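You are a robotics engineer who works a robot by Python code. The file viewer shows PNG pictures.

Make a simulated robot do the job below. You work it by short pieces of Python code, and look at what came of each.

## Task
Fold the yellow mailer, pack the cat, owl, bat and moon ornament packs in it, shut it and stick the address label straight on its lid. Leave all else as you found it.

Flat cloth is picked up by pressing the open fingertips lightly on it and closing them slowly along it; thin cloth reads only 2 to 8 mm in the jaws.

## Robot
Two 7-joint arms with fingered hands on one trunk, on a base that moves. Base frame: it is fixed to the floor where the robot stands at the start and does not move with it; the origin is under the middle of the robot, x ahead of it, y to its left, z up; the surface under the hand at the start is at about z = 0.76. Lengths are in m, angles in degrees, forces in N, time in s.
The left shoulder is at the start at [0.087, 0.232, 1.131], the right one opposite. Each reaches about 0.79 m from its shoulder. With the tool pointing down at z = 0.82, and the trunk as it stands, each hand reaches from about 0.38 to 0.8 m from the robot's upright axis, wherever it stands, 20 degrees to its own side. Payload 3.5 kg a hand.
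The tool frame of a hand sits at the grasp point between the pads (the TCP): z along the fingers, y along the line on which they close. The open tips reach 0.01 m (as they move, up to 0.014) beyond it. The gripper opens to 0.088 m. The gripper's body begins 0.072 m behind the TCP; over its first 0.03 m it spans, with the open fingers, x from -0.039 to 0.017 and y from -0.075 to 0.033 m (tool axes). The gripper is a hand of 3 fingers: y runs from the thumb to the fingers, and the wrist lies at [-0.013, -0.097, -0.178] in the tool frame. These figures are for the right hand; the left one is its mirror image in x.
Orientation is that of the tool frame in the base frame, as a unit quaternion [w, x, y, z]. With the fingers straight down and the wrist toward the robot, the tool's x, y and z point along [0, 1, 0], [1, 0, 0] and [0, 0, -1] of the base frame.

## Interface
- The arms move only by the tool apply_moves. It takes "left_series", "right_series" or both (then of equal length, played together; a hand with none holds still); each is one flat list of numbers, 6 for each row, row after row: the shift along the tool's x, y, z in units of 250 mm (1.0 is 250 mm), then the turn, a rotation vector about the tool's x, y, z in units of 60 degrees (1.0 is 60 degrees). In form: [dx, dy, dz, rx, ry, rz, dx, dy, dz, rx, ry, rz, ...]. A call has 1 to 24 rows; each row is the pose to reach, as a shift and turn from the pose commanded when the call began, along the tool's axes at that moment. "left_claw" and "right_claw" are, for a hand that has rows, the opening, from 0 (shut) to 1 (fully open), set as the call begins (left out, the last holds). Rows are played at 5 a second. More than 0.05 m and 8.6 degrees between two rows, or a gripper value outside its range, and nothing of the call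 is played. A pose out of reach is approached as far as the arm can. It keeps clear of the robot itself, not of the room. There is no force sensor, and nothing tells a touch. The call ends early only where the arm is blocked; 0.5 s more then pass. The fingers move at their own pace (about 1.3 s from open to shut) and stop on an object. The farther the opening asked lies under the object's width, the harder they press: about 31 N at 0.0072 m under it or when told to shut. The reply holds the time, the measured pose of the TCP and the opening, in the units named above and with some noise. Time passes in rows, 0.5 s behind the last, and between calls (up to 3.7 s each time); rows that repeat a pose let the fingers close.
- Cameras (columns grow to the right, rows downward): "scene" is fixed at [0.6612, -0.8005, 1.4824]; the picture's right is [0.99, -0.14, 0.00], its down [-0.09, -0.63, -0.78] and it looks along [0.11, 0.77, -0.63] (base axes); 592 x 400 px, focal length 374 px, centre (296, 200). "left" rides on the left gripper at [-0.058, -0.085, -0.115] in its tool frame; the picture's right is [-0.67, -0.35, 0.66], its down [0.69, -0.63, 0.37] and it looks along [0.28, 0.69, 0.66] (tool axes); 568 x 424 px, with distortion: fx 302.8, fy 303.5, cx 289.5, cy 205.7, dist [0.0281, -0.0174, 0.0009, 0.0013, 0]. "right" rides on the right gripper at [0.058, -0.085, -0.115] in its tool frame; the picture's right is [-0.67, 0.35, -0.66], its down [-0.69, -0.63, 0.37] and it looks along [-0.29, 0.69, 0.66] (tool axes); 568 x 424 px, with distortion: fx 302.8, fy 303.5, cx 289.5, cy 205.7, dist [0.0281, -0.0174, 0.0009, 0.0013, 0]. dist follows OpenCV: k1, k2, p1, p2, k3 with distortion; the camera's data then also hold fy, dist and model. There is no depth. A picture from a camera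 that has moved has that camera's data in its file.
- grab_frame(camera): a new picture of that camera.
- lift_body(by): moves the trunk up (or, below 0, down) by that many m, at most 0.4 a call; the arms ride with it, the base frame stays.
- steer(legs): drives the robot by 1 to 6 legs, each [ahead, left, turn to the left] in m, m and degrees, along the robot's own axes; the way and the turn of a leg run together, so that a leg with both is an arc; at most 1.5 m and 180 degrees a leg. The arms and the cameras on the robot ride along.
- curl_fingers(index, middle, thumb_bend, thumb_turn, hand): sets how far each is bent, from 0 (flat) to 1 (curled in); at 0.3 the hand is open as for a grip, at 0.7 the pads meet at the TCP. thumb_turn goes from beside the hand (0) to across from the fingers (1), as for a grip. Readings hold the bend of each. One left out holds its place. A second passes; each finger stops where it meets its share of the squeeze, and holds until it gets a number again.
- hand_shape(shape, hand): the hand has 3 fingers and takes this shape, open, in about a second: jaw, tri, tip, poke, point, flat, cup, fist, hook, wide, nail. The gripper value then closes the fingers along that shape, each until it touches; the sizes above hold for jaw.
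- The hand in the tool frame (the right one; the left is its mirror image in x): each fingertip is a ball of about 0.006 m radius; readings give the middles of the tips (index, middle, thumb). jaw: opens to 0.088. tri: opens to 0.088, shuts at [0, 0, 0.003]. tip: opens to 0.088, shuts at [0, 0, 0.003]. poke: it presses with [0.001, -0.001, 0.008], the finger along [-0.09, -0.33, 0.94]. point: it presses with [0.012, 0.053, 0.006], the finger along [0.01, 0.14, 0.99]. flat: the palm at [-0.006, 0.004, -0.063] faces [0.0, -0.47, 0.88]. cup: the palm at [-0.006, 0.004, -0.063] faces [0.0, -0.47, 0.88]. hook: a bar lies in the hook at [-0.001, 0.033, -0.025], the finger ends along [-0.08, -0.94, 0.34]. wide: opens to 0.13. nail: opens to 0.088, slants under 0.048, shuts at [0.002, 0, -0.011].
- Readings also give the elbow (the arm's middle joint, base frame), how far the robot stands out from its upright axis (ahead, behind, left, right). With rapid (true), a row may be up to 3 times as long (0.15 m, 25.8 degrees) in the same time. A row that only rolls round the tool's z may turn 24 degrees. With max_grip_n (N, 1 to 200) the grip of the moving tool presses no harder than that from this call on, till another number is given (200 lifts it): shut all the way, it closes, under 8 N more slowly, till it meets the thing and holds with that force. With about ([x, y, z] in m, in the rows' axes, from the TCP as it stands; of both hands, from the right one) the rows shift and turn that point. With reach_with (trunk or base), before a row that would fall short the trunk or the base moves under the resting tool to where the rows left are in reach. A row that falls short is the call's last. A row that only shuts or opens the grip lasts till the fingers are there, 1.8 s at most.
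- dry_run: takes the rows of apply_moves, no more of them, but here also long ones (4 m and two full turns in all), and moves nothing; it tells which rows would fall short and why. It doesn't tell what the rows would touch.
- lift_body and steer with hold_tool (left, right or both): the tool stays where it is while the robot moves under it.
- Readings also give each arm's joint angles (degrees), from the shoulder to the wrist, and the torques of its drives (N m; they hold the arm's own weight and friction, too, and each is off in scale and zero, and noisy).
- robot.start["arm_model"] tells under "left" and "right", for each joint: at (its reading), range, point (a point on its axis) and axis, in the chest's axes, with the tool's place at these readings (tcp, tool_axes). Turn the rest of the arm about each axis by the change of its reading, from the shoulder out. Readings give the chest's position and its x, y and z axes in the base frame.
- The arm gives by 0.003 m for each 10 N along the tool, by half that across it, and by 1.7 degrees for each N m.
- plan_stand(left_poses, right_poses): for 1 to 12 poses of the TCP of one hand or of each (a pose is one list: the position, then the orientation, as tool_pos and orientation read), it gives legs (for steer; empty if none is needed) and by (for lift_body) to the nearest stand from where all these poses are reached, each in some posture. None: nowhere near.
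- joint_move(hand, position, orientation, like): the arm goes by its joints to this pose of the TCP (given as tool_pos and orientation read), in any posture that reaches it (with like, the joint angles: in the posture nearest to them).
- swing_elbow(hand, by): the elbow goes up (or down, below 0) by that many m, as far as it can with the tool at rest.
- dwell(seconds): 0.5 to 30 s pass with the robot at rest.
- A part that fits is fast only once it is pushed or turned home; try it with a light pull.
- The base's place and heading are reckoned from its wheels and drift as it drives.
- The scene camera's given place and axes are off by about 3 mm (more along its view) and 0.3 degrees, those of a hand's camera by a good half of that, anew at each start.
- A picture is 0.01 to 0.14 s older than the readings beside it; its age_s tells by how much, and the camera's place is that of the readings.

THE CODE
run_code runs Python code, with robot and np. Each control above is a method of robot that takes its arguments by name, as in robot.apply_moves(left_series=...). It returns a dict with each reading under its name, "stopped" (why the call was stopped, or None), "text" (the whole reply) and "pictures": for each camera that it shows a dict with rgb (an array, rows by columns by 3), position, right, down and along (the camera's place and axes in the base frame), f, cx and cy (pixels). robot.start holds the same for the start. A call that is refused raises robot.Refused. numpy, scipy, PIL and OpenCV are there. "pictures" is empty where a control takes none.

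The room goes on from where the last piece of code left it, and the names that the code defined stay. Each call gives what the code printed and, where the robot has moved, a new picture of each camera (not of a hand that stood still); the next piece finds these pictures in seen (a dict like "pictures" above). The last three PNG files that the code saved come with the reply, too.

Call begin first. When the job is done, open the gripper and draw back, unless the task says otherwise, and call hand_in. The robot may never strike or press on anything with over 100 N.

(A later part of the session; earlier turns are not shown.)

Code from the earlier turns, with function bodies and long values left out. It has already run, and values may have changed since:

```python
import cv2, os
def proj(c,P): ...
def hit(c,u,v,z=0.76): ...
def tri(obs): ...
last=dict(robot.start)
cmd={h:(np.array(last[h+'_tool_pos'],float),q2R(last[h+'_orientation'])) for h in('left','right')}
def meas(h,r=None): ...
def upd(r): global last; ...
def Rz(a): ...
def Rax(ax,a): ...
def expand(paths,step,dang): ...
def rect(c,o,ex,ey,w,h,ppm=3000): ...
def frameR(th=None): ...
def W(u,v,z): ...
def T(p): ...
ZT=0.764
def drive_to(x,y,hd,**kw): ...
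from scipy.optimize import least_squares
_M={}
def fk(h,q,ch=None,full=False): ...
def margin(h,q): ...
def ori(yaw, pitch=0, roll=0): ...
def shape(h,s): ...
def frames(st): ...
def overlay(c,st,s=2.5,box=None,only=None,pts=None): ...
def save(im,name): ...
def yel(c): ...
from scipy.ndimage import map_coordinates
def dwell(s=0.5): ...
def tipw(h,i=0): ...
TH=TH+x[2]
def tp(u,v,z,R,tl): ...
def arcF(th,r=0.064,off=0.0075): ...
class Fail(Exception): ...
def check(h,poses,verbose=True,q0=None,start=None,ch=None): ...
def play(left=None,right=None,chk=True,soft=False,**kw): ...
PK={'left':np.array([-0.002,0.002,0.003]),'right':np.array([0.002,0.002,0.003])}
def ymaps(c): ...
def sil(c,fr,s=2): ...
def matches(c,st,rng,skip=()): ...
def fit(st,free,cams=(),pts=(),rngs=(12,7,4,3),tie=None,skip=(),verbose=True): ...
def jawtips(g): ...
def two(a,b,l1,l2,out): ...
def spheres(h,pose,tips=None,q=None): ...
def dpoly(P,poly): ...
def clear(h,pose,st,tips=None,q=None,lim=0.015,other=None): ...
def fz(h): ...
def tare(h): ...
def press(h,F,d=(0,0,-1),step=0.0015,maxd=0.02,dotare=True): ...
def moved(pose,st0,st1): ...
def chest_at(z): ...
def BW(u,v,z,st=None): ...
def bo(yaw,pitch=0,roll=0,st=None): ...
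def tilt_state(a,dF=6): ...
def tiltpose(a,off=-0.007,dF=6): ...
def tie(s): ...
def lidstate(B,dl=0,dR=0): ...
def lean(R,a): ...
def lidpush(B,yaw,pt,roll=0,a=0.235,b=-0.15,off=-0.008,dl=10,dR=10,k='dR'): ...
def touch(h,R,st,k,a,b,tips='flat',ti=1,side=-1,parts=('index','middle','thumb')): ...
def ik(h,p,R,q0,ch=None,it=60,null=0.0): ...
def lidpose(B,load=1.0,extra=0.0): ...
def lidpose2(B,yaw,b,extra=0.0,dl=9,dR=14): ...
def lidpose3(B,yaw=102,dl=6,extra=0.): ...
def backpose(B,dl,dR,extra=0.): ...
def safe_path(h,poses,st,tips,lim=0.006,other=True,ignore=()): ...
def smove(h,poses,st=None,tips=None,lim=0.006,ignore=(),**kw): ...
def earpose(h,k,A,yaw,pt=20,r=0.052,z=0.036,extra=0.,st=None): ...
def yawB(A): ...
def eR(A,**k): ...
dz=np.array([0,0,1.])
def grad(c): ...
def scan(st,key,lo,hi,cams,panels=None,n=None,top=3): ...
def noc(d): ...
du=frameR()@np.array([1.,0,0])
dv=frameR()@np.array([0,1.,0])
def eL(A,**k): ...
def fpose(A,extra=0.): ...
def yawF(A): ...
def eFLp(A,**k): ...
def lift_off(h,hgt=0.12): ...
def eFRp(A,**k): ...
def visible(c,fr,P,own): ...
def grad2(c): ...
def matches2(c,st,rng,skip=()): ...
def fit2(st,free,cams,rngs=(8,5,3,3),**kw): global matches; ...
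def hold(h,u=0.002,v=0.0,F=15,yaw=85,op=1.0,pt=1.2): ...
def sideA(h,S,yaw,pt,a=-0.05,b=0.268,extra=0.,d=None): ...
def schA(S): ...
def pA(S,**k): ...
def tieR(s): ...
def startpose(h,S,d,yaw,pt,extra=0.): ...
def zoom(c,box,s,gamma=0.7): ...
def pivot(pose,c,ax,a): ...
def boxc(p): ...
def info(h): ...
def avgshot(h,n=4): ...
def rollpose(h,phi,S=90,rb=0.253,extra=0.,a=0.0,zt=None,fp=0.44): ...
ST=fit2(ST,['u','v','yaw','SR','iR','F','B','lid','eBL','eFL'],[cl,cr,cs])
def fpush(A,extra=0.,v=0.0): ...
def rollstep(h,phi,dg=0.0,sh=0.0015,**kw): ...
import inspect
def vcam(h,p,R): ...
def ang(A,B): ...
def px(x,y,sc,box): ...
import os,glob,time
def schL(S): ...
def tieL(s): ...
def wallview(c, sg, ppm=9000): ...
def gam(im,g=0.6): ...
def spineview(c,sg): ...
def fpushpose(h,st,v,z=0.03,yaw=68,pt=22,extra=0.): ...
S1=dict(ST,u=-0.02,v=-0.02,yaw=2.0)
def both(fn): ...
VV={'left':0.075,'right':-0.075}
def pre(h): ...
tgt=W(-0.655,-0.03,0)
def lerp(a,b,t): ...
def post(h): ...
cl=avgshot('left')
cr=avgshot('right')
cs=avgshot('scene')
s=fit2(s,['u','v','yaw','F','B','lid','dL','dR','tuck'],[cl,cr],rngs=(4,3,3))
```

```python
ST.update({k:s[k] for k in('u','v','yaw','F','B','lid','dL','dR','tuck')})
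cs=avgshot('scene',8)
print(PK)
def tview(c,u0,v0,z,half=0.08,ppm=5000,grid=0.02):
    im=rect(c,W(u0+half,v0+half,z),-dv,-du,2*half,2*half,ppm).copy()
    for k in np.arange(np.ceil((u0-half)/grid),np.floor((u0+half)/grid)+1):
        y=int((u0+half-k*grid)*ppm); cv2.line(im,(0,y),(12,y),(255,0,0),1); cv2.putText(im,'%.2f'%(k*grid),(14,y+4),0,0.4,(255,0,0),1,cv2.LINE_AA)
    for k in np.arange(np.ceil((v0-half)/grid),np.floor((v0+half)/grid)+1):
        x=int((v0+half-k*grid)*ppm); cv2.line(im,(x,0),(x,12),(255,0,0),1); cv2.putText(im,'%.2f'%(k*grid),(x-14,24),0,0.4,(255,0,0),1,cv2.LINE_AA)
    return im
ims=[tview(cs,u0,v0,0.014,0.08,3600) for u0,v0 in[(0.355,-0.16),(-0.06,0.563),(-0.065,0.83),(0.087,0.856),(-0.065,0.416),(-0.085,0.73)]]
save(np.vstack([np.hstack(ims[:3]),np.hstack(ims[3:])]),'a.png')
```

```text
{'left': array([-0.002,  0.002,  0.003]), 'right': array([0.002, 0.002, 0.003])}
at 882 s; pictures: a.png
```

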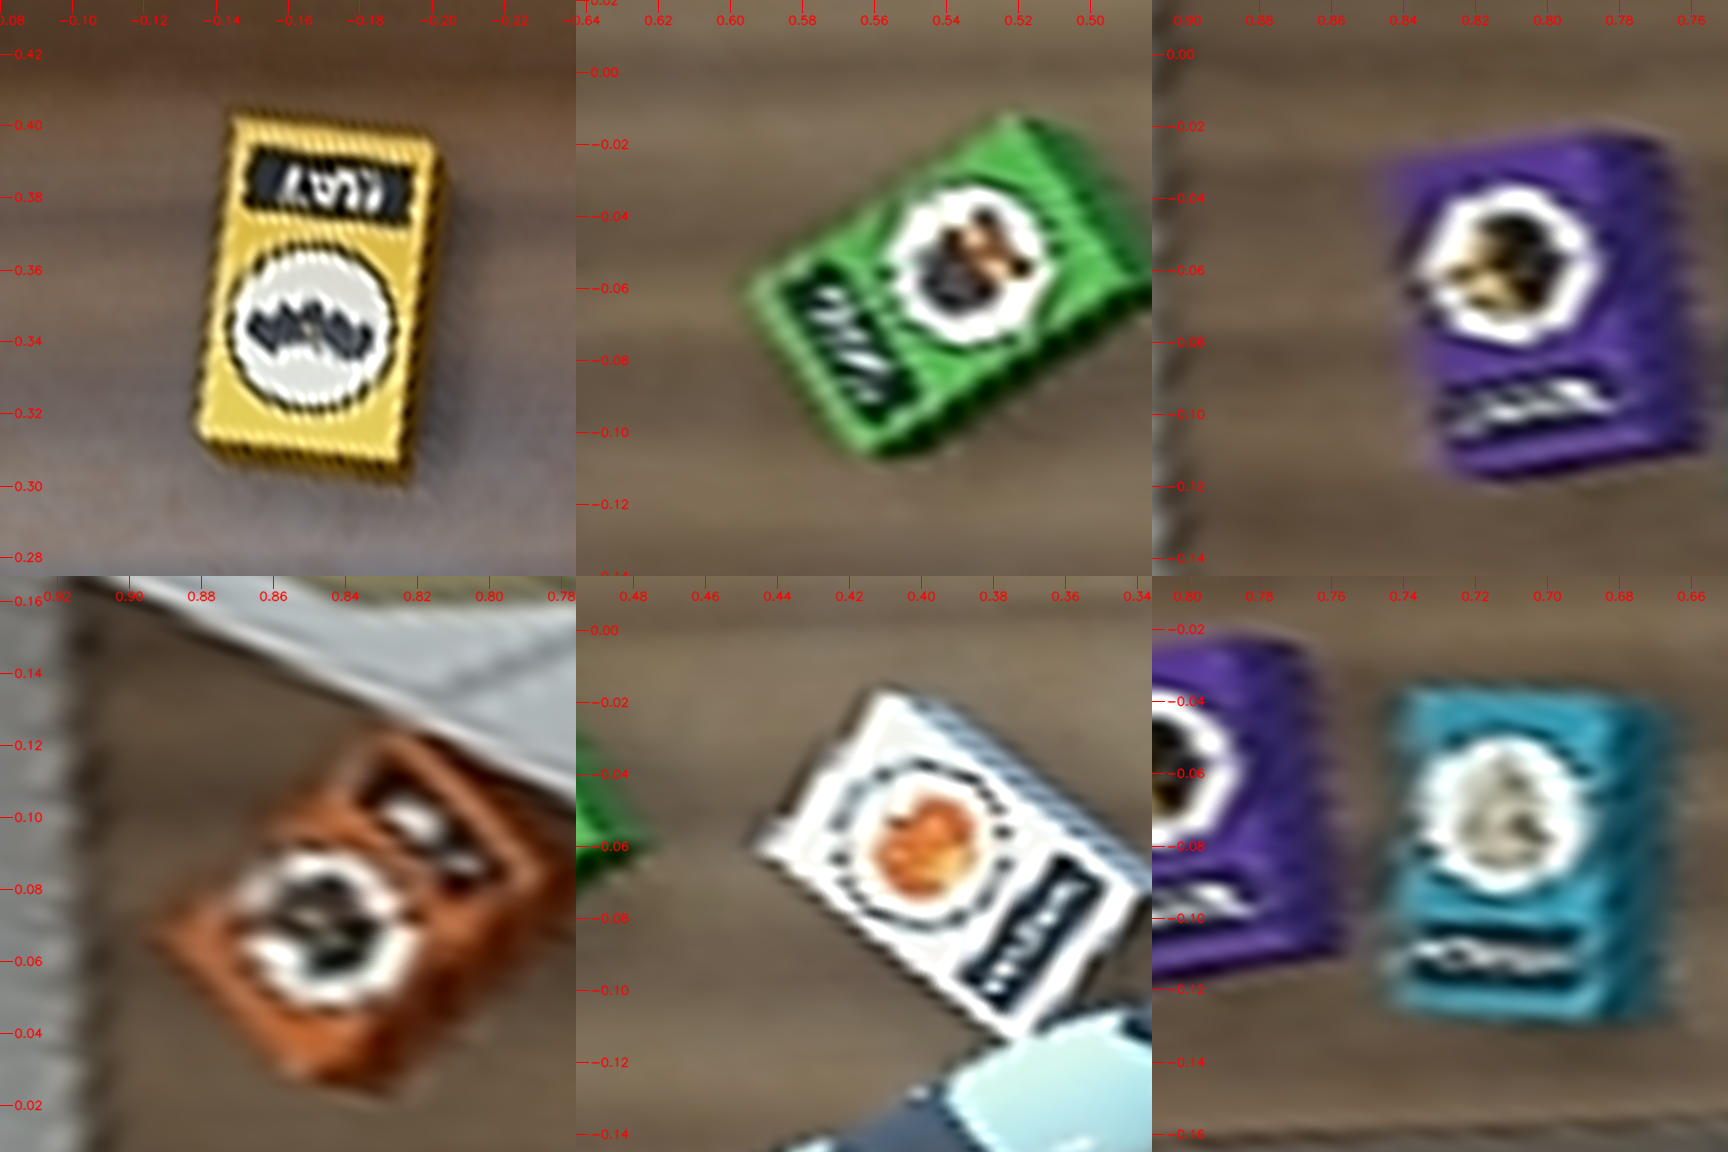

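```python
print(_M['left']['lo'],_M['left']['hi'])
def chestS(u,v,hd,z):
    f_=(z-1.1132)/0.087; b=W(u,v,0); h0=TH+hd
    return (np.array([b[0],b[1],z])+Rz(h0)@np.array([0.03-0.03*f_,0,0]), Rz(h0)@Rax([0,1,0],10.6-5.55*f_))
PACK={'cat':dict(u=0.075,v=0.85,yaw=-42),'owl':dict(u=-0.06,v=0.553,yaw=-57.6),'moon':dict(u=-0.068,v=0.818,yaw=-8),'bat':dict(u=0.356,v=-0.166,yaw=-7)}
Q0=np.array([30,35,-30,100,60,-60,20.])
def trygrasp(h,ch,p,R):
    best=None
    for q0 in(Q0,np.array([20,20,-20,90,0,-40,60.]),np.array([45,35,-30,100,100,-80,0.])):
        q,e=ik(h,p,R,q0,ch,it=50,null=0.15)
        if e<0.002:
            q2,e2=ik(h,p+0.12*dz,R,q,ch,it=25,null=0.15)
            if e2<0.002:
                m=min(margin(h,q),margin(h,q2))
                if best is None or m>best[0]: best=(m,q,T(fk(h,q,ch,True)[2][3]))
    return best
t0=time.time()
for nm,hands,stands in[('cat',('left','right'),[(-0.55,v,hd,z) for v in(0.42,0.52) for hd in(0,15,30) for z in(1.144,1.04)]),('moon',('left','right'),[(-0.55,v,hd,z) for v in(0.42,0.52) for hd in(0,15,30,45) for z in(1.144,1.04)]),('owl',('left','right'),[(-0.62,v,hd,1.144) for v in(0.3,0.45) for hd in(0,15,30)])]:
    pk=PACK[nm]
    for h in hands:
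        out=[]
        for sd in stands:
            b=trygrasp(h,chestS(*sd),W(pk['u'],pk['v'],0.007),ori(pk['yaw']+90,0))
            if b: out.append((round(b[0]),sd,b[1].round(0).tolist(),b[2].round(2).tolist()))
        for o in sorted(out,reverse=True)[:3]: print(nm,h,o)
print(time.time()-t0)
```

```text
[ -66.  -23. -147.    2. -164. -164. -172.] [170. 147. 147. 144. 164. 164. 172.]
cat left (56, (-0.55, 0.42, 0, 1.144), [44.0, 36.0, -15.0, 61.0, 34.0, -85.0, 84.0], [-0.29, 0.8, 0.2])
cat left (43, (-0.55, 0.52, 0, 1.144), [44.0, 25.0, -14.0, 68.0, 28.0, -97.0, 93.0], [-0.28, 0.85, 0.17])
cat left (43, (-0.55, 0.42, 15, 1.04), [67.0, 31.0, -26.0, 66.0, 47.0, -102.0, 89.0], [-0.28, 0.83, 0.14])
cat right (42, (-0.55, 0.52, 30, 1.04), [78.0, 19.0, -39.0, 59.0, 58.0, -77.0, 48.0], [-0.09, 0.51, 0.16])
moon left (20, (-0.55, 0.42, 0, 1.144), [27.0, 8.0, 14.0, 95.0, 11.0, -125.0, 109.0], [-0.37, 0.69, 0.1])
moon left (17, (-0.55, 0.42, 15, 1.144), [40.0, 3.0, -0.0, 77.0, 9.0, -119.0, 111.0], [-0.38, 0.7, 0.13])
moon left (16, (-0.55, 0.42, 30, 1.144), [56.0, -2.0, -17.0, 53.0, 14.0, -109.0, 116.0], [-0.38, 0.72, 0.19])
moon right (53, (-0.55, 0.42, 45, 1.04), [64.0, 31.0, -36.0, 87.0, 70.0, -85.0, 37.0], [-0.07, 0.44, 0.12])
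moon right (49, (-0.55, 0.52, 30, 1.04), [66.0, 27.0, -42.0, 92.0, 74.0, -84.0, 33.0], [-0.09, 0.44, 0.11])
moon right (48, (-0.55, 0.42, 45, 1.144), [60.0, 25.0, -49.0, 63.0, 66.0, -58.0, 21.0], [-0.11, 0.44, 0.22])
owl left (34, (-0.62, 0.3, 15, 1.144), [48.0, 13.0, -31.0, 74.0, 29.0, -95.0, 86.0], [-0.41, 0.62, 0.16])
owl left (32, (-0.62, 0.3, 0, 1.144), [31.0, 17.0, -12.0, 92.0, 25.0, -103.0, 83.0], [-0.41, 0.6, 0.12])
owl left (22, (-0.62, 0.3, 30, 1.144), [66.0, -1.0, -47.0, 47.0, 32.0, -78.0, 82.0], [-0.42, 0.59, 0.22])
owl right (42, (-0.62, 0.45, 15, 1.144), [47.0, 19.0, -40.0, 83.0, 42.0, -80.0, 56.0], [-0.28, 0.24, 0.16])
owl right (38, (-0.62, 0.3, 30, 1.144), [52.0, 15.0, -38.0, 71.0, 36.0, -81.0, 68.0], [-0.23, 0.22, 0.18])
owl right (33, (-0.62, 0.45, 30, 1.144), [30.0, 29.0, -24.0, 100.0, 41.0, -88.0, 59.0], [-0.27, 0.24, 0.13])
7.811516284942627
at 882 s; pictures: none, as the robot has not moved
```

```python
def RB(x,y,z):
    x0,y0,h0=last['robot x, y, heading']; return np.array([x0,y0,ZT+z])+Rz(h0)@np.array([x,y,0])
def rori(yaw,pitch=0,roll=0): return ori(yaw+last['robot x, y, heading'][2]-TH,pitch,roll)
def stand(u,v,hd=0,**kw):
    b=W(u,v,0); return drive_to(b[0],b[1],TH+hd,**kw)
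def where(): x0,y0,h0=last['robot x, y, heading']; return np.r_[T(np.array([x0,y0,0]))[:2],h0-TH].round(3)
pl=(RB(0.52,0.16,0.19),rori(-25,10)); pr=(RB(0.47,-0.20,0.20),rori(45,20))
check('left',[pl]); check('right',[pr])
smove('left',[pl],tips='point',quiet=True); smove('right',[pr],tips='point',quiet=True)
shape('left','jaw'); shape('right','jaw'); dwell(1.0); print(last['left_fingertips'],last['right_fingertips'],last['stands out'],T(np.array(last['left_elbow'])))
stand(-0.655,0.40,0); print(where(),T(np.array(last['left_elbow'])))
```

```text
check left min margin 24 at [ 50.  58. -35. 120.  70. -80.  61.] max err 0.0000 end [ 50.  58. -35. 120.  70. -80.  61.]
check right min margin 19 at [ 24.  45.   0. 125.  89. -83.  17.] max err 0.0000 end [ 24.  45.   0. 125.  89. -83.  17.]
left jaw [0.3, 0.37, 0.33, 0.97] [[-0.0044, 0.0497, 0.0021], [0.0089, 0.0419, 0.0034], [-0.0016, -0.0466, 0.0026]] 0.0781
right jaw [0.31, 0.37, 0.33, 0.94] [[0.0047, 0.0493, 0.0027], [-0.0094, 0.0417, 0.0037], [0.0014, -0.0461, 0.0021]] 0.0807
[[-0.0044, 0.0497, 0.0021], [0.0095, 0.0499, 0.0033], [-0.0011, -0.0505, 0.0006]] [[0.0052, 0.0484, 0.0029], [-0.0089, 0.0499, 0.0049], [0.0001, -0.0517, 0.001]] [0.581, 0.255, 0.528, 0.512] [-0.40715412  0.42753339  0.2778    ]
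None [-0.073, -0.122, 19.9] [0.581, 0.253, 0.529, 0.511]
[-0.658  0.415  0.133] [-0.40795571  0.87061195  0.2775    ]
at 891 s; pictures: scene, right, left
```

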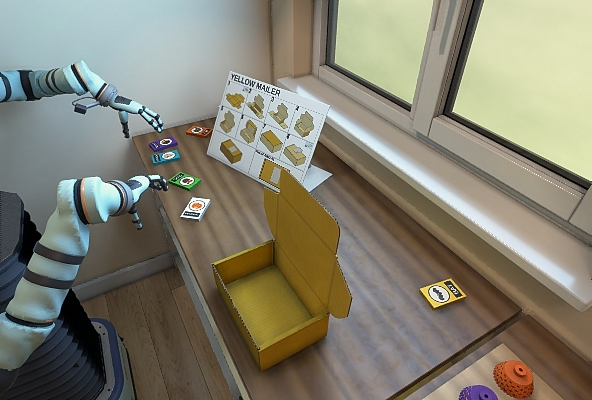

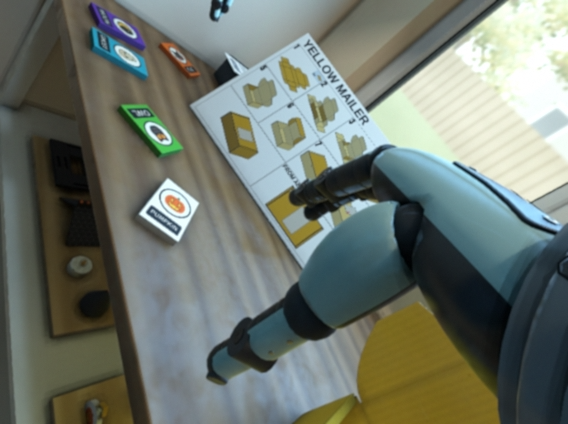

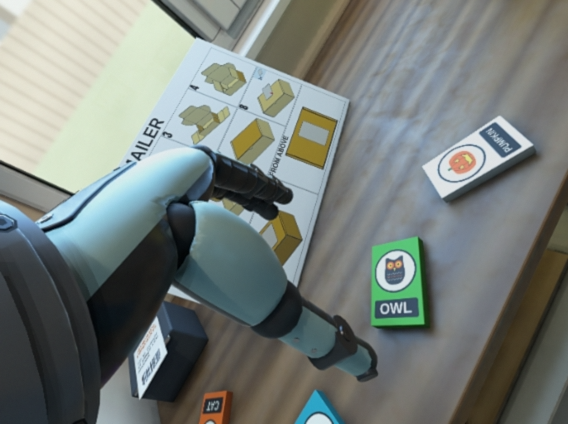

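```python
r=upd(robot.swing_elbow(hand='left',by=-0.13)); print(r['stopped'],r['stands out'],T(np.array(r['left_elbow'])),r['left_joint angles'])
r=upd(robot.swing_elbow(hand='right',by=-0.10)); print(r['stopped'],r['stands out'],T(np.array(r['right_elbow'])),r['right_joint angles'])
cs=avgshot('scene'); save(zoom(cs,(0,60,260,330),5),'a.png')
cl=avgshot('left'); cr=avgshot('right'); save(zoom(cl,(90,230,400,424),4),'b.png'); save(zoom(cr,(60,0,330,200),5),'c.png')
```

```text
None [0.581, 0.254, 0.395, 0.512] [-0.42417514  0.74712077  0.1441    ] [36.7, 22.8, -4.9, 120.4, 69.0, -114.7, 45.7]
None [0.581, 0.253, 0.397, 0.39] [-0.47216817  0.08280844  0.1156    ] [26.7, 18.9, 14.7, 125.7, 93.0, -114.9, 18.1]
at 898 s; pictures: scene, a.png, b.png, c.png
```

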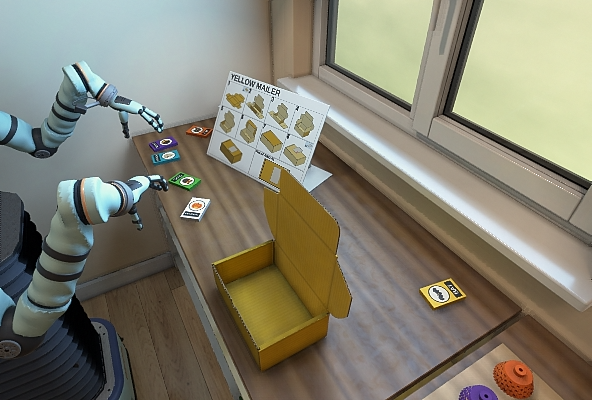

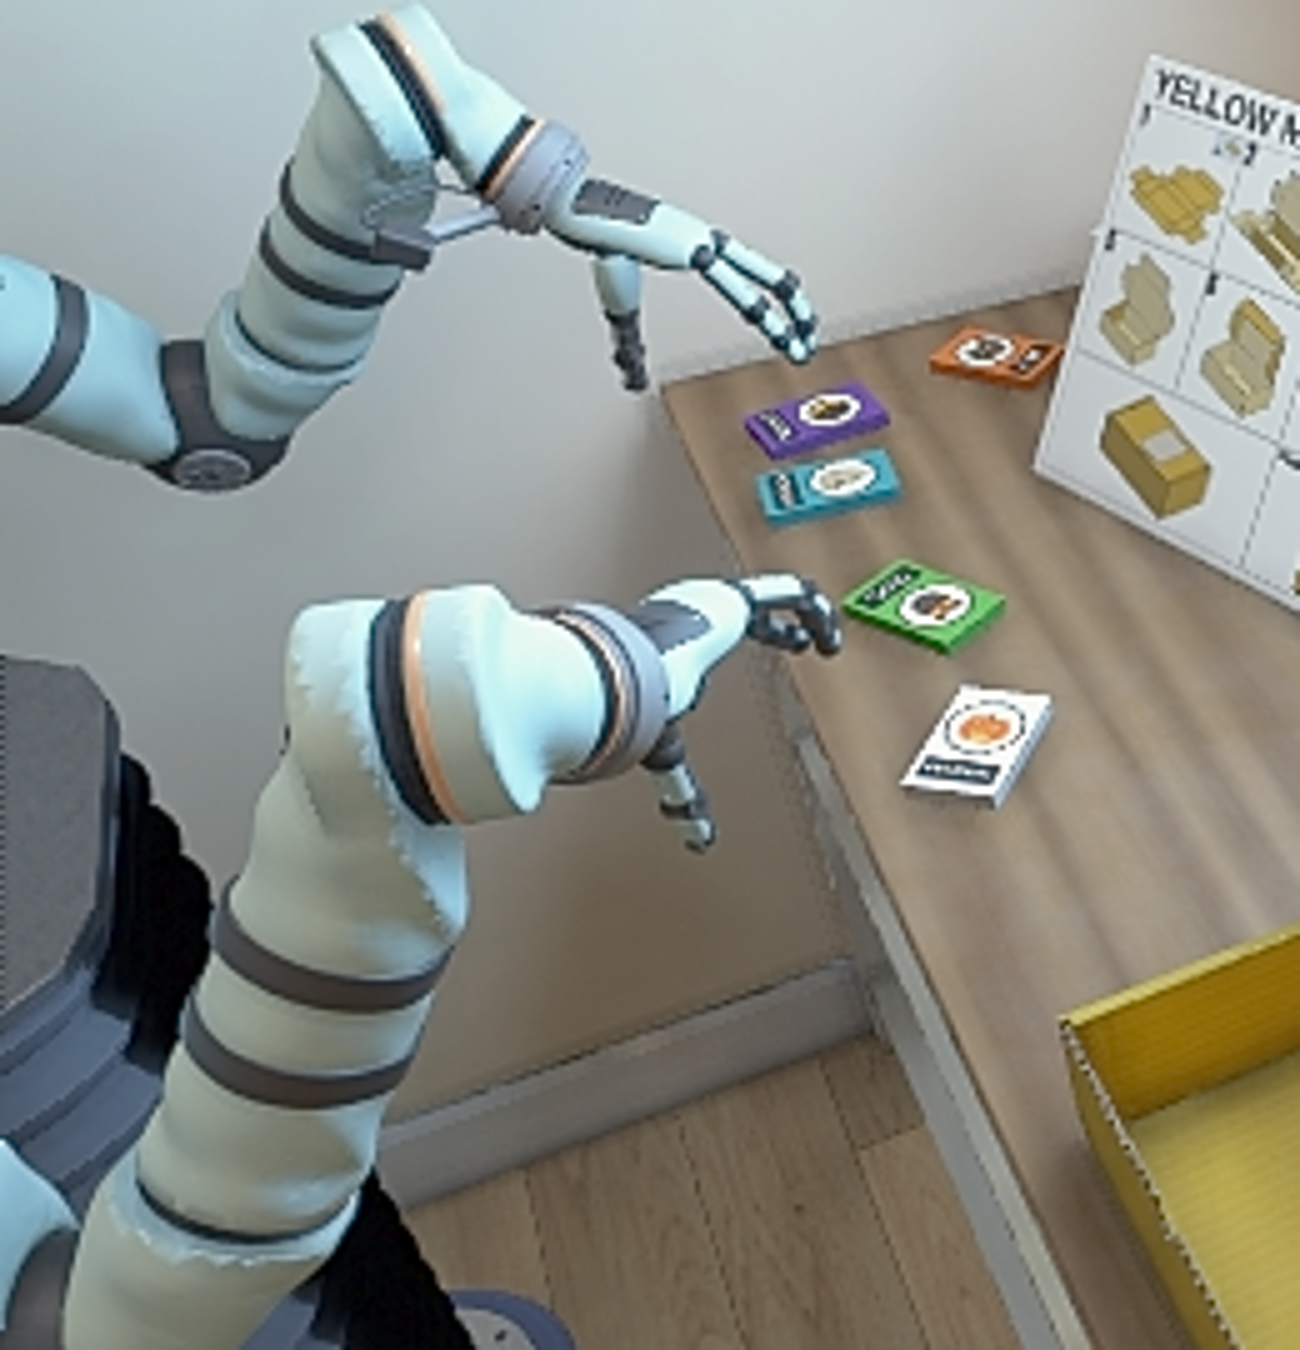

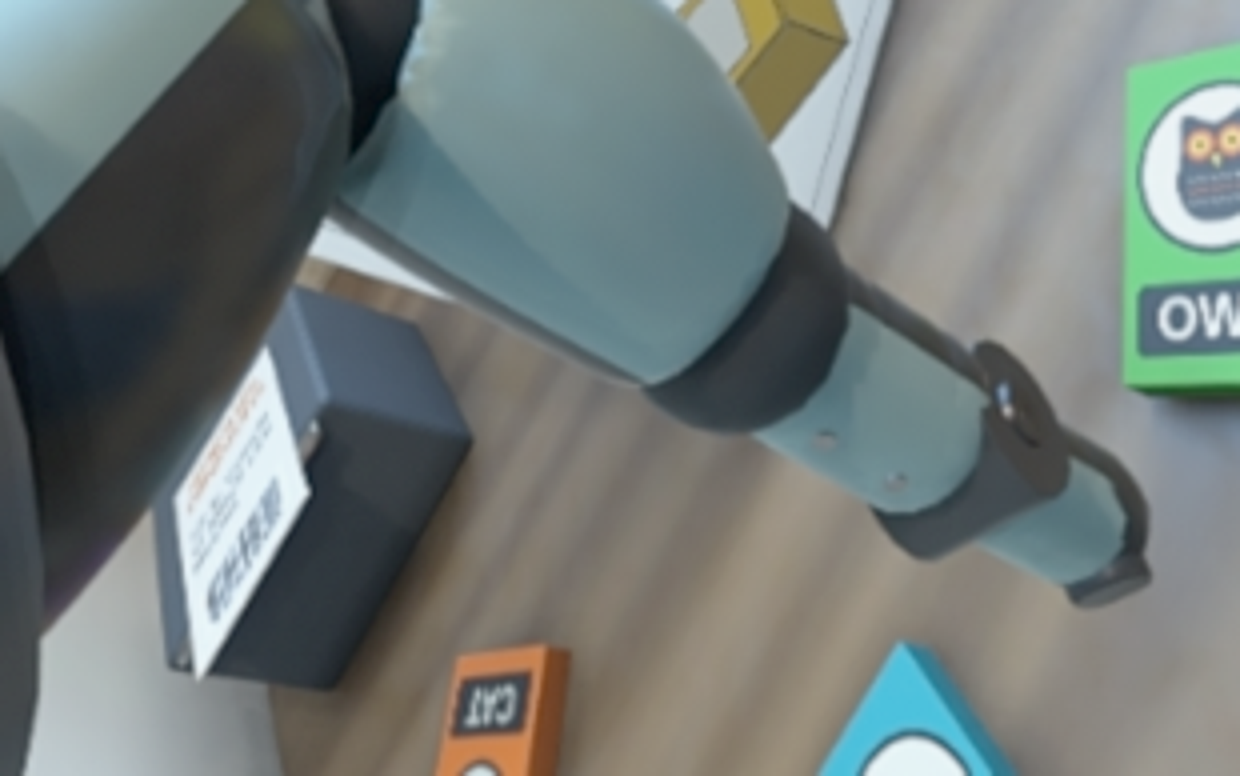

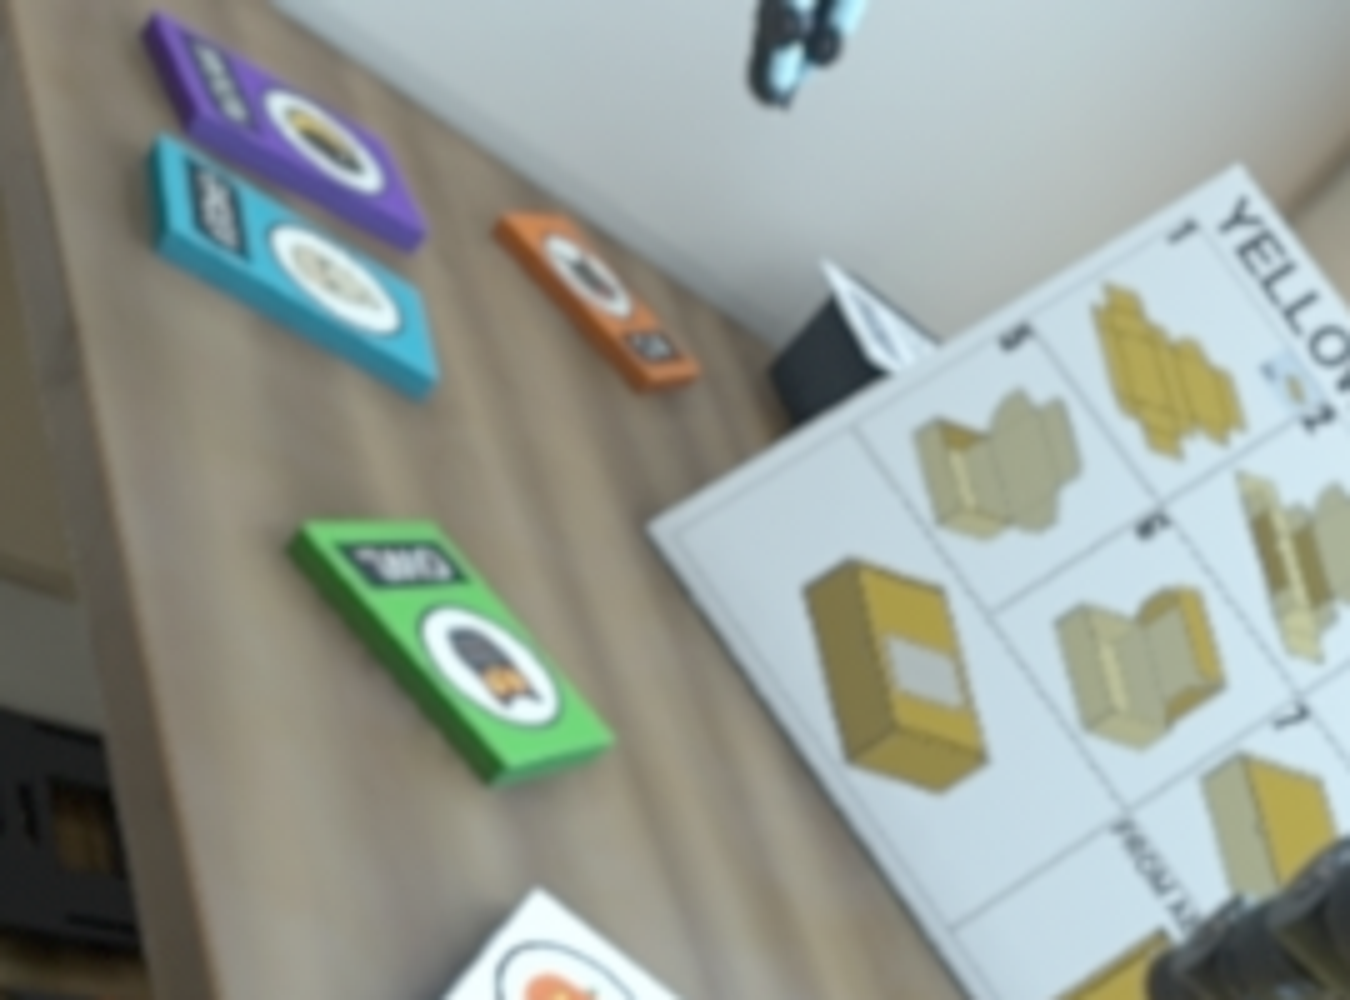

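```python
print('skirting',[T(hit(cs,x/5,60+y/5,0.0)).round(3) for x,y in[(400,1210),(875,1032)]],'table edge',[T(hit(cs,x/5,60+y/5,0.762)).round(3) for x,y in[(665,385),(1075,285)]])
from scipy.spatial import ConvexHull
DIM=dict(L=0.088,Wd=0.056,H=0.011)
COL={'cat':(205,105,50),'owl':(80,180,80),'moon':(100,60,170),'bat':(225,195,70),'ghost':(60,170,200)}
def pcorn(pk):
    z0=pk.get('z',-0.002); D_={**DIM,**{k:pk[k] for k in DIM if k in pk}}
    return np.array([W(pk['u'],pk['v'],z0+c)+Rz(TH+pk['yaw'])@np.array([a*D_['L']/2,b*D_['Wd']/2,0]) for c in(0,D_['H']) for a,b in((-1,-1),(1,-1),(1,1),(-1,1))])
def pmap(c,nm):
    im=cv2.GaussianBlur(np.asarray(c['rgb']).astype(np.float32),(0,0),0.6)+6; ch=im/im.sum(2,keepdims=True)
    t=np.array(COL[nm],float); t=t/t.sum()-np.array([0.37,0.335,0.295]); return (ch-np.array([0.37,0.335,0.295]))@t/(t@t)
def pfit(nm,cams,free=('u','v','yaw'),rngs=(14,9,5,3,3),pk=None):
    pk=dict(pk or PACK[nm]); 
    for k in free:
        if k in DIM and k not in pk: pk[k]=DIM[k]
    sc=np.array([1. if k=='yaw' else 0.001 for k in free]); maps=[pmap(c,nm) for c in cams]
    for rg in rngs:
        M=[]; C=pcorn(pk)
        for c,mp in zip(cams,maps):
            uv=proj(c,C)
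            if np.abs(uv).max()>3000: continue
            hv=ConvexHull(uv).vertices; ce=uv.mean(0)
            for i,j in zip(hv,np.roll(hv,-1)):
                e_=uv[j]-uv[i]; ln=np.linalg.norm(e_)
                if ln<8: continue
                n_=np.array([e_[1],-e_[0]])/ln; n_*=np.sign(n_@(uv[i]-ce))
                for t in np.linspace(0.1,0.9,int(ln/3)+1):
                    x=proj(c,C[i]+(C[j]-C[i])*t)[0]; ss=np.arange(-rg-1.5,rg+1.6,0.25); X=x+ss[:,None]*n_
                    if X[:,0].min()<1 or X[:,1].min()<1 or X[:,0].max()>mp.shape[1]-2 or X[:,1].max()>mp.shape[0]-2: continue
                    f_=map_coordinates(mp,[X[:,1],X[:,0]],order=1); g_=f_[:-8]-f_[8:]; g_[(f_[8:]>0.5)|(f_[:-8]<0.45)]=0; k=int(np.argmax(g_))
                    if g_[k]>0.25: M.append((c,i,j,t,n_,X[k+4]))
        x0=np.array([pk[k] for k in free])/sc
        def res_(x):
            C=pcorn({**pk,**dict(zip(free,x*sc))}); return np.r_[(x-x0)*0.02,[(proj(c,C[i]+(C[j]-C[i])*t)[0]-X)@n_ for c,i,j,t,n_,X in M]]
        so=least_squares(res_,x0,loss='soft_l1'); pk.update({k:float(v) for k,v in zip(free,so.x*sc)})
    print(nm,'n',len(M),'med %.2f'%np.median(np.abs(so.fun[len(free):])),{k:round(pk[k]/q,1) for k,q in zip(free,sc)}); return pk
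def pover(c,pk,s=4,half=70,pts=()):
    uv=proj(c,pcorn(pk)); ce=np.clip(uv.mean(0),[half,half],[568-half,424-half]).astype(int); im=cv2.resize(np.asarray(c['rgb']).astype(np.uint8),None,fx=s,fy=s,interpolation=cv2.INTER_CUBIC); U=((uv+.5)*s-.5)
    for i,j in[(0,1),(1,2),(2,3),(3,0),(4,5),(5,6),(6,7),(7,4),(0,4),(1,5),(2,6),(3,7)]: cv2.line(im,tuple((U[i]*16).astype(int)),tuple((U[j]*16).astype(int)),(255,0,0) if i>3 else (0,0,255),1,cv2.LINE_AA,4)
    for p_ in pts: cv2.circle(im,tuple(((proj(c,p_)[0]+.5)*s).astype(int)),4,(255,0,255),1,cv2.LINE_AA)
    return im[(ce[1]-half)*s:(ce[1]+half)*s,(ce[0]-half)*s:(ce[0]+half)*s]
PACK['ghost']=dict(u=-0.082,v=0.72,yaw=-1)
o=pfit('owl',[cl,cr]); o=pfit('owl',[cl,cr],free=('u','v','yaw','L','Wd','H'),rngs=(4,3,3),pk=o); o2=pfit('owl',[cs],pk=o,rngs=(4,3,2))
save(np.hstack([pover(cl,o),pover(cr,o)]),'a.png')
for nm in('cat','moon','ghost'): PACK[nm]=pfit(nm,[cr,cl],rngs=(8,5,3,3))
```

```text
skirting [array([-0.598,  0.923, -0.764]), array([-0.15 ,  0.934, -0.764])] table edge [array([-0.159,  0.931, -0.002]), array([ 0.174,  0.946, -0.002])]
owl n 141 med 0.25 {'u': np.float64(-61.3), 'v': np.float64(554.7), 'yaw': np.float64(-56.8)}
owl n 142 med 0.25 {'u': np.float64(-62.0), 'v': np.float64(554.5), 'yaw': np.float64(-56.9), 'L': np.float64(88.0), 'Wd': np.float64(54.3), 'H': np.float64(12.8)}
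owl n 24 med 0.13 {'u': np.float64(-58.6), 'v': np.float64(550.6), 'yaw': np.float64(-57.2)}
cat n 48 med 0.28 {'u': np.float64(77.4), 'v': np.float64(851.1), 'yaw': np.float64(-47.0)}
moon n 41 med 0.23 {'u': np.float64(-71.3), 'v': np.float64(823.9), 'yaw': np.float64(8.3)}
ghost n 72 med 0.26 {'u': np.float64(-83.1), 'v': np.float64(726.6), 'yaw': np.float64(-2.6)}
at 898 s; pictures: a.png
```

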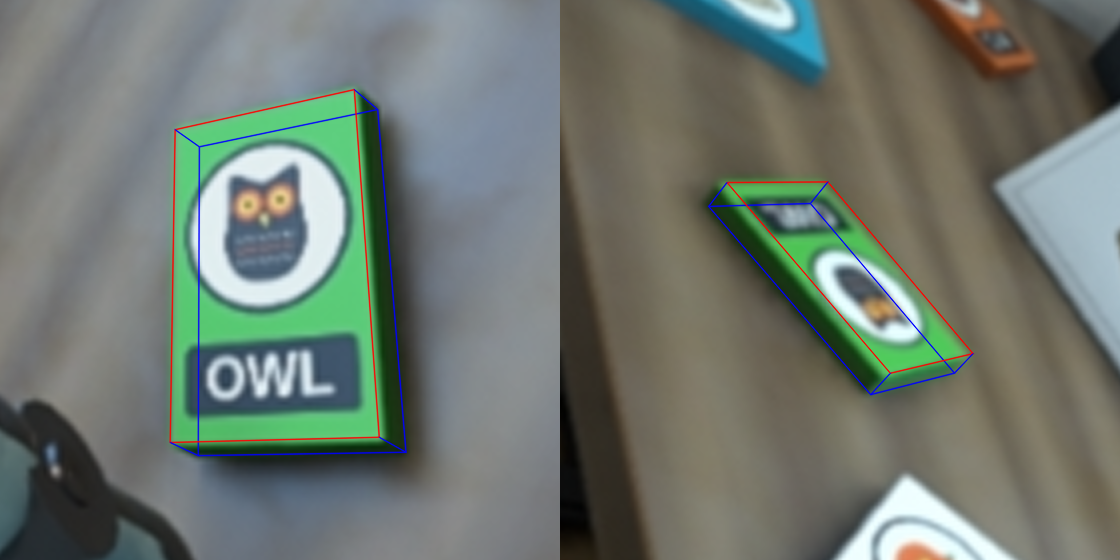

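```python
DIM.update(L=0.088,Wd=0.0545,H=0.0125); PACK['owl']={k:o[k] for k in('u','v','yaw')}
stand(-0.565,0.385,0); print(where())
# card as a polygon for clearance
cb0,cb1=W(0.218,0.293,0),W(0.056,0.68,0)
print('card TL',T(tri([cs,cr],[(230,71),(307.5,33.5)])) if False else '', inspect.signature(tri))
def envclear(h,poses,tips=None,verbose=True):
    q=np.array(last[h+'_joint angles'],float); w=dict(wall=9,card=9,disp=9,elbow=9)
    e1=(cb1-cb0)/np.linalg.norm(cb1-cb0); e2=CARDUP/np.linalg.norm(CARDUP); Rc=np.c_[e1,e2,np.cross(e1,e2)]; Lc=np.linalg.norm(cb1-cb0); Hc=np.linalg.norm(CARDUP)
    for po in expand({h:poses},0.02,6)[h]:
        q,e=ik(h,*po,q,it=14,null=0.05); S=spheres(h,po,tips,q); C=np.array([s_[1] for s_ in S]); r_=np.array([s_[2] for s_ in S]); Ct=np.array([T(x) for x in C])
        wl=0.944+0.025*Ct[:,0]-Ct[:,1]-r_; w['wall']=min(w['wall'],wl[:-9].min()); w['elbow']=min(w['elbow'],wl[-9:].min()-0.02)
        Q=(C-cb0)@Rc; d=np.linalg.norm(Q-np.clip(Q,[0,0,0],[Lc,Hc,0]),axis=1)-r_; w['card']=min(w['card'],d.min())
        if DISP is not None:
            Q=(C-DISP[0])@DISP[1]; d=np.linalg.norm(Q-np.clip(Q,DISP[2],DISP[3]),axis=1)-r_; w['disp']=min(w['disp'],d.min())
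    if verbose: print('env',h,{k:round(float(v),3) for k,v in w.items()},q.round(0))
    return w
DISP=None
```

```text
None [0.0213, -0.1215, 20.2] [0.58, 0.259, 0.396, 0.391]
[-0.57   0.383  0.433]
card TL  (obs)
at 901 s; pictures: scene, right, left
```

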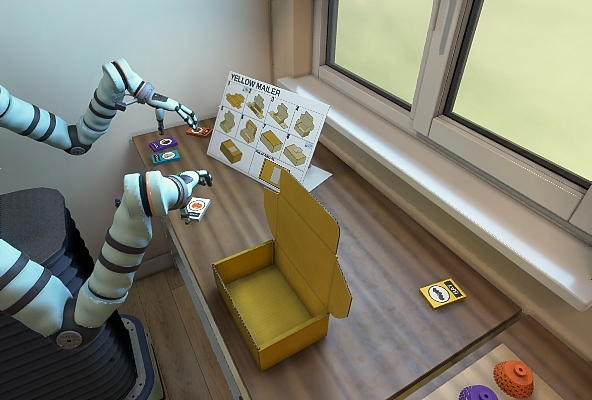

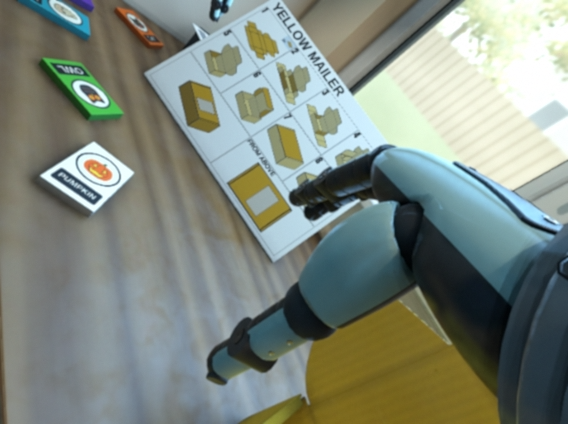

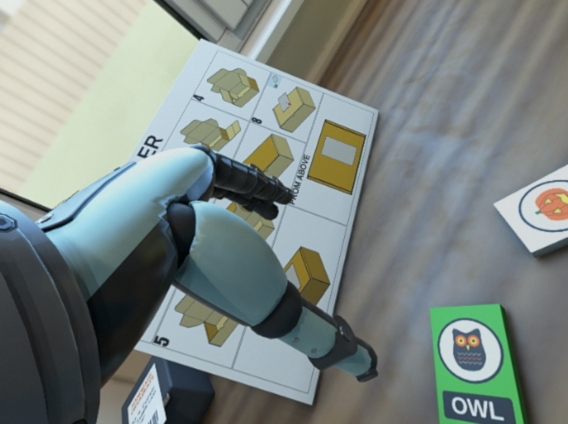

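```python
cl2=avgshot('left'); cr2=avgshot('right')
tl_,e=tri([(cs,230.5,71),(cr,60+1238/5,163/5),(cr2,268,0.5)]); print('TL',T(tl_).round(3),np.round(e,3))
tr_,e=tri([(cs,330.5,106),(cl,195.5,38),(cl2,200.5,39.5)]); print('TR',T(tr_).round(3),np.round(e,3))
print('BL',[T(hit(c_,x,y,0.762)).round(3) for c_,x,y in[(cr,60+645/5,525/5),(cr2,143.5,74.5),(cl2,313,405),(cs,207,153.5)]])
print('BR',[T(hit(c_,x,y,0.762)).round(3) for c_,x,y in[(cr2,273.5,262.5),(cl2,379,110.5),(cl,350,100),(cs,297,201.5)]])
print('disp foot',[T(hit(cl,90+x/4,230+y/4,0.762)).round(3) for x,y in[(472,440),(333,688),(418,325)]])
p1,e=tri([(cl,90+197/4,230+680/4),(cr,60+822/5,258/5)]); print('label corner',T(p1).round(3),e)
save(zoom(cl2,(100,330,240,424),8),'a.png')
```

```text
TL [0.2   0.759 0.25 ] [0.003 0.012 0.013]
TR [0.356 0.352 0.259] [0.002 0.003 0.001]
BL [array([ 0.055,  0.693, -0.002]), array([ 0.052,  0.683, -0.002]), array([ 0.051,  0.684, -0.002]), array([ 0.058,  0.685, -0.002])]
BR [array([ 0.213,  0.297, -0.002]), array([ 0.211,  0.295, -0.002]), array([ 0.215,  0.293, -0.002]), array([ 0.219,  0.294, -0.002])]
disp foot [array([ 0.213,  0.802, -0.002]), array([ 0.207,  0.916, -0.002]), array([ 0.315,  0.804, -0.002])]
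label corner [0.173 0.895 0.073] [0.00046800818361924926, 0.0004680081836191399]
at 904 s; pictures: a.png
```

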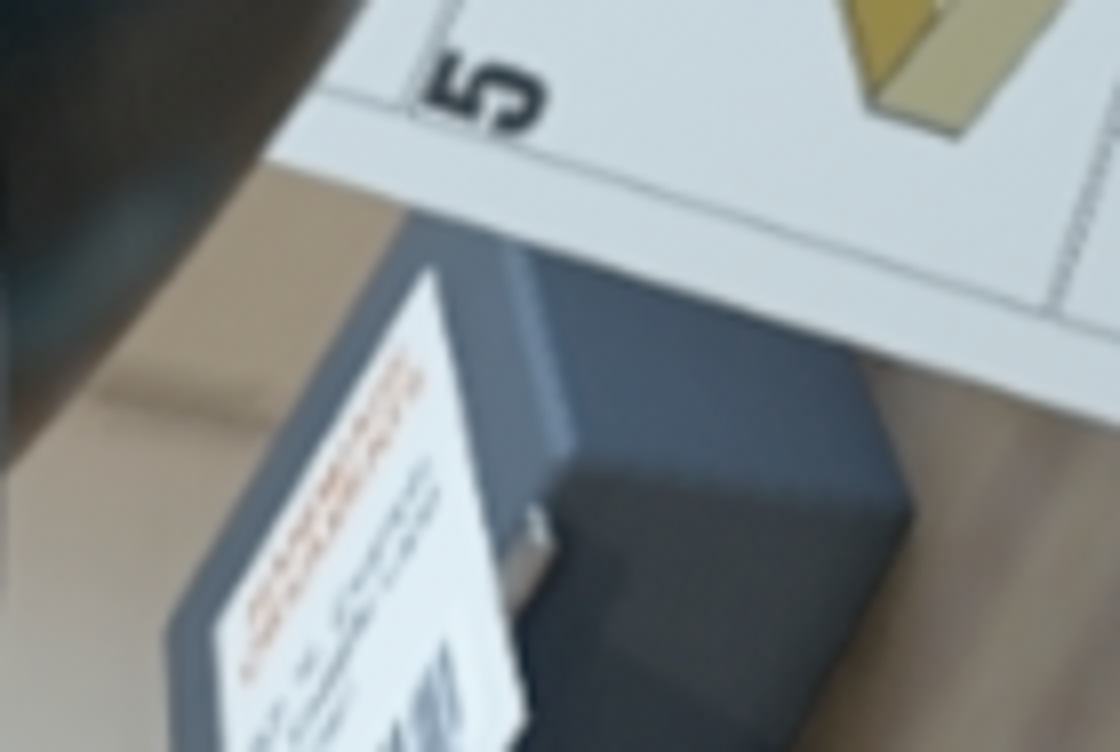

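```python
cb0,cb1=W(0.214,0.295,-0.002),W(0.054,0.686,-0.002); CARDUP=W(0.356,0.352,0.259)-cb0
DISP=(W(0,0,0),frameR(),np.array([0.17,0.80,-0.002]),np.array([0.32,0.92,0.075]))
def gpose(pk,rel=90,z=0.009,pt=0,roll=0): return (W(pk['u'],pk['v'],z),ori(pk['yaw']+rel,pt,roll))
g_=gpose(PACK['cat']); path=[(W(-0.04,0.72,0.16),ori(10,5)),(g_[0]+0.07*dz,g_[1])]
check('left',path+[g_]); w=envclear('left',path+[g_],'jaw')
print(proj(vcam('left',*path[-1]),pcorn(PACK['cat'])[4:]).round(0))
if min(w.values())>0.02:
    play(left=path,quiet=False); print(T(np.array(last['left_elbow'])))
    cl=avgshot('left'); PACK['cat']=pfit('cat',[cl],rngs=(10,6,3,3)); save(overlay(cl,ST,2,only=[],pts=list(pcorn(PACK['cat']))),'a.png')
```

```text
check left min margin 24 at [  35.   28.   -4.  120.   68. -113.   50.] max err 0.0000 end [ 49.  37. -13.  49.  34. -73.  68.]
env left {'wall': 0.044, 'card': 0.053, 'disp': 0.043, 'elbow': 0.081} [ 48.  34.  -6.  49.  29. -73.  65.]
[[341. 368.]
 [457. 282.]
 [396. 216.]
 [306. 295.]]
  left T [0.08   0.8506 0.0773] err mm [ 2.7 -0.5 -1.7] ang 0.3 gap 0.0808 J [49, 33, 4, 60, 31, -89, 64]
[-0.28301693  0.75611198  0.2111    ]
cat n 116 med 0.50 {'u': np.float64(78.4), 'v': np.float64(852.2), 'yaw': np.float64(-47.5)}
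at 911 s; pictures: scene, left, a.png
```

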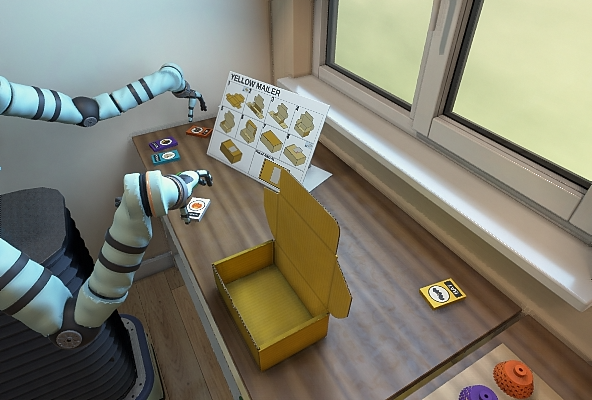

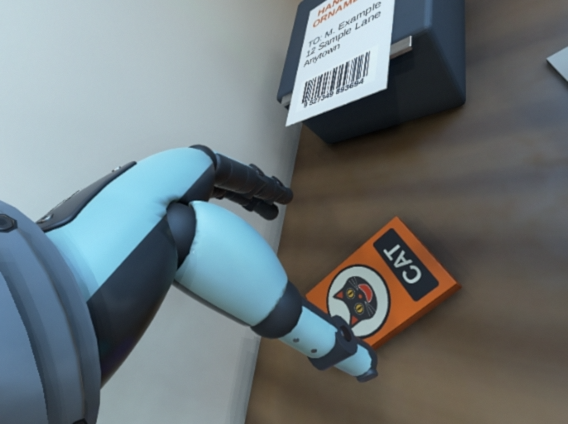

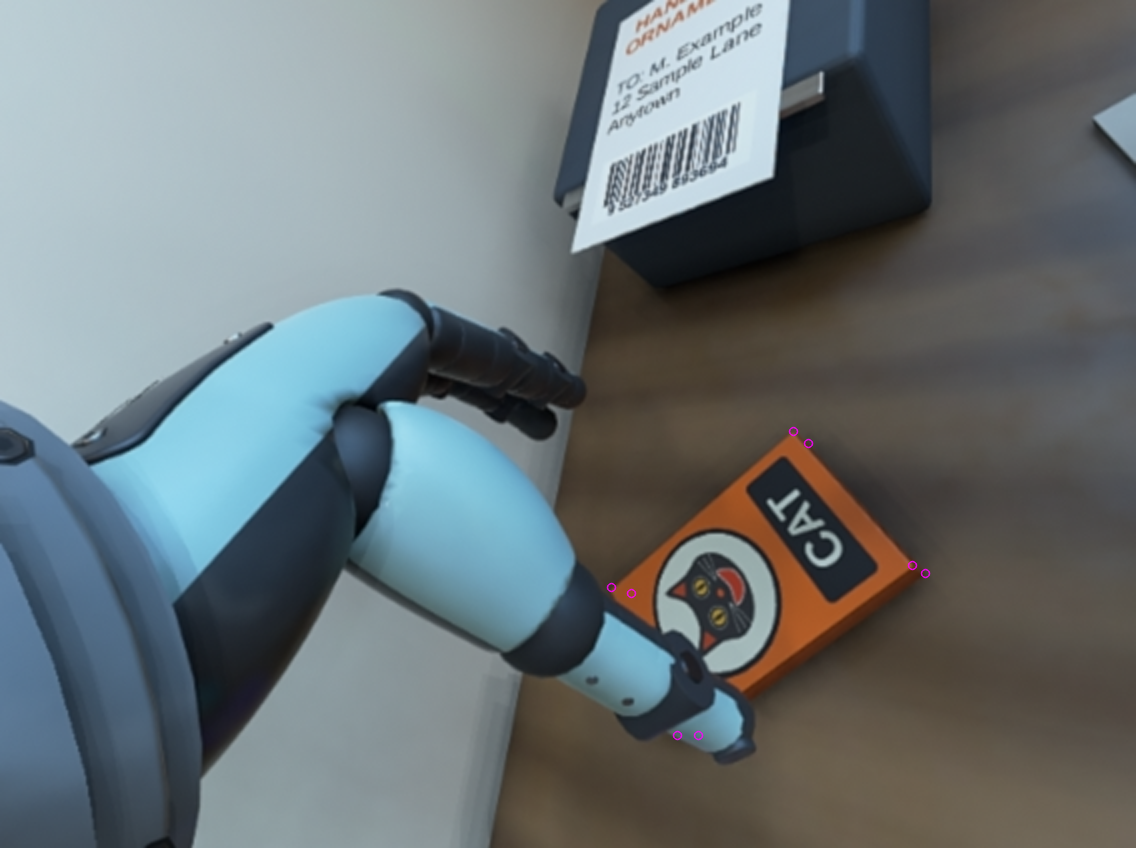

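```python
LAB1=cl
def tipz(h): return np.array([T(tipw(h,i)) for i in range(3)])
def descend_grip(h,g_,op,N=10,zt=0.0058):
    k=h[0]+'c'
    play(**{h:[(g_[0]+0.03*dz,g_[1]),(g_[0]+0.008*dz,g_[1])],k:op},step=0.012,quiet=True); dwell(0.5)
    e=g_[0]-meas(h)[0]; e[2]=zt-tipz(h)[:,2].mean()
    play(**{h:[(cmd[h][0]+e,g_[1])]},step=0.004,quiet=True); dwell(0.5); print('tips',tipz(h).round(4).tolist())
    play(**{h:[cmd[h]]*4,k:0.0},quiet=True,max_grip_n=N); dwell(1.0); print('gap',last[h+'_finger_gap'],tipz(h).round(4).tolist())
descend_grip('left',gpose(PACK['cat']),0.078/0.088)
p,R=cmd['left']; play(left=[(p+0.03*dz,R)],step=0.006,quiet=True); dwell(0.5); print(last['left_finger_gap'])
```

```text
tips [[0.115, 0.8775, 0.0048], [0.1054, 0.889, 0.0055], [0.0446, 0.8205, 0.0053]]
gap 0.0498 [[0.1029, 0.8673, 0.0047], [0.0943, 0.8781, 0.0057], [0.0533, 0.8263, 0.0053]]
0.0493
at 922 s; pictures: scene, left
```

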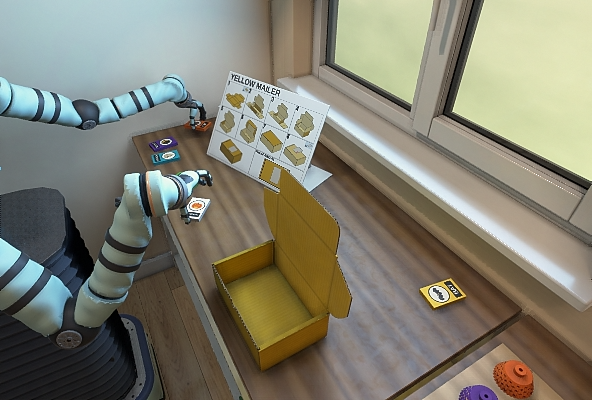

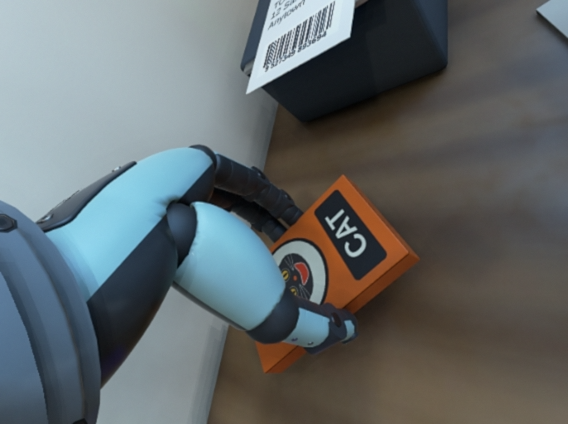

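```python
LAB2=avgshot('left')
def carry_left():
    p,R=cmd['left']; path=[(np.r_[p[:2],ZT+0.10],R),(RB(0.52,0.27,0.15),rori(0,0)),(RB(0.53,0.15,0.15),rori(-35,0))]
    ok,_=check('left',path); w=envclear('left',path)
    if min(w.values())<0.02: raise Fail('env')
    play(left=path,step=0.025,dang=6,quiet=True); print(last['left_finger_gap'],last['stands out'],last['left_joint angles'])
carry_left()
stand(-0.56,-0.04,0); print(where(),last['left_finger_gap'])
```

```text
check left min margin 28 at [  32.   30.   -0.  116.   67. -123.   63.] max err 0.0000 end [  43.   36.  -19.  109.   79. -103.   41.]
env left {'wall': 0.048, 'card': 0.069, 'disp': 0.049, 'elbow': 0.086} [  41.   26.  -10.  108.   77. -114.   38.]
0.0501 [0.581, 0.259, 0.372, 0.391] [39.6, 19.1, -5.0, 109.4, 75.5, -120.9, 37.2]
None [0.1752, -0.5198, 19.7] [0.582, 0.259, 0.372, 0.392]
[-0.559 -0.044 -0.067] 0.0501
at 930 s; pictures: scene, right, left
```

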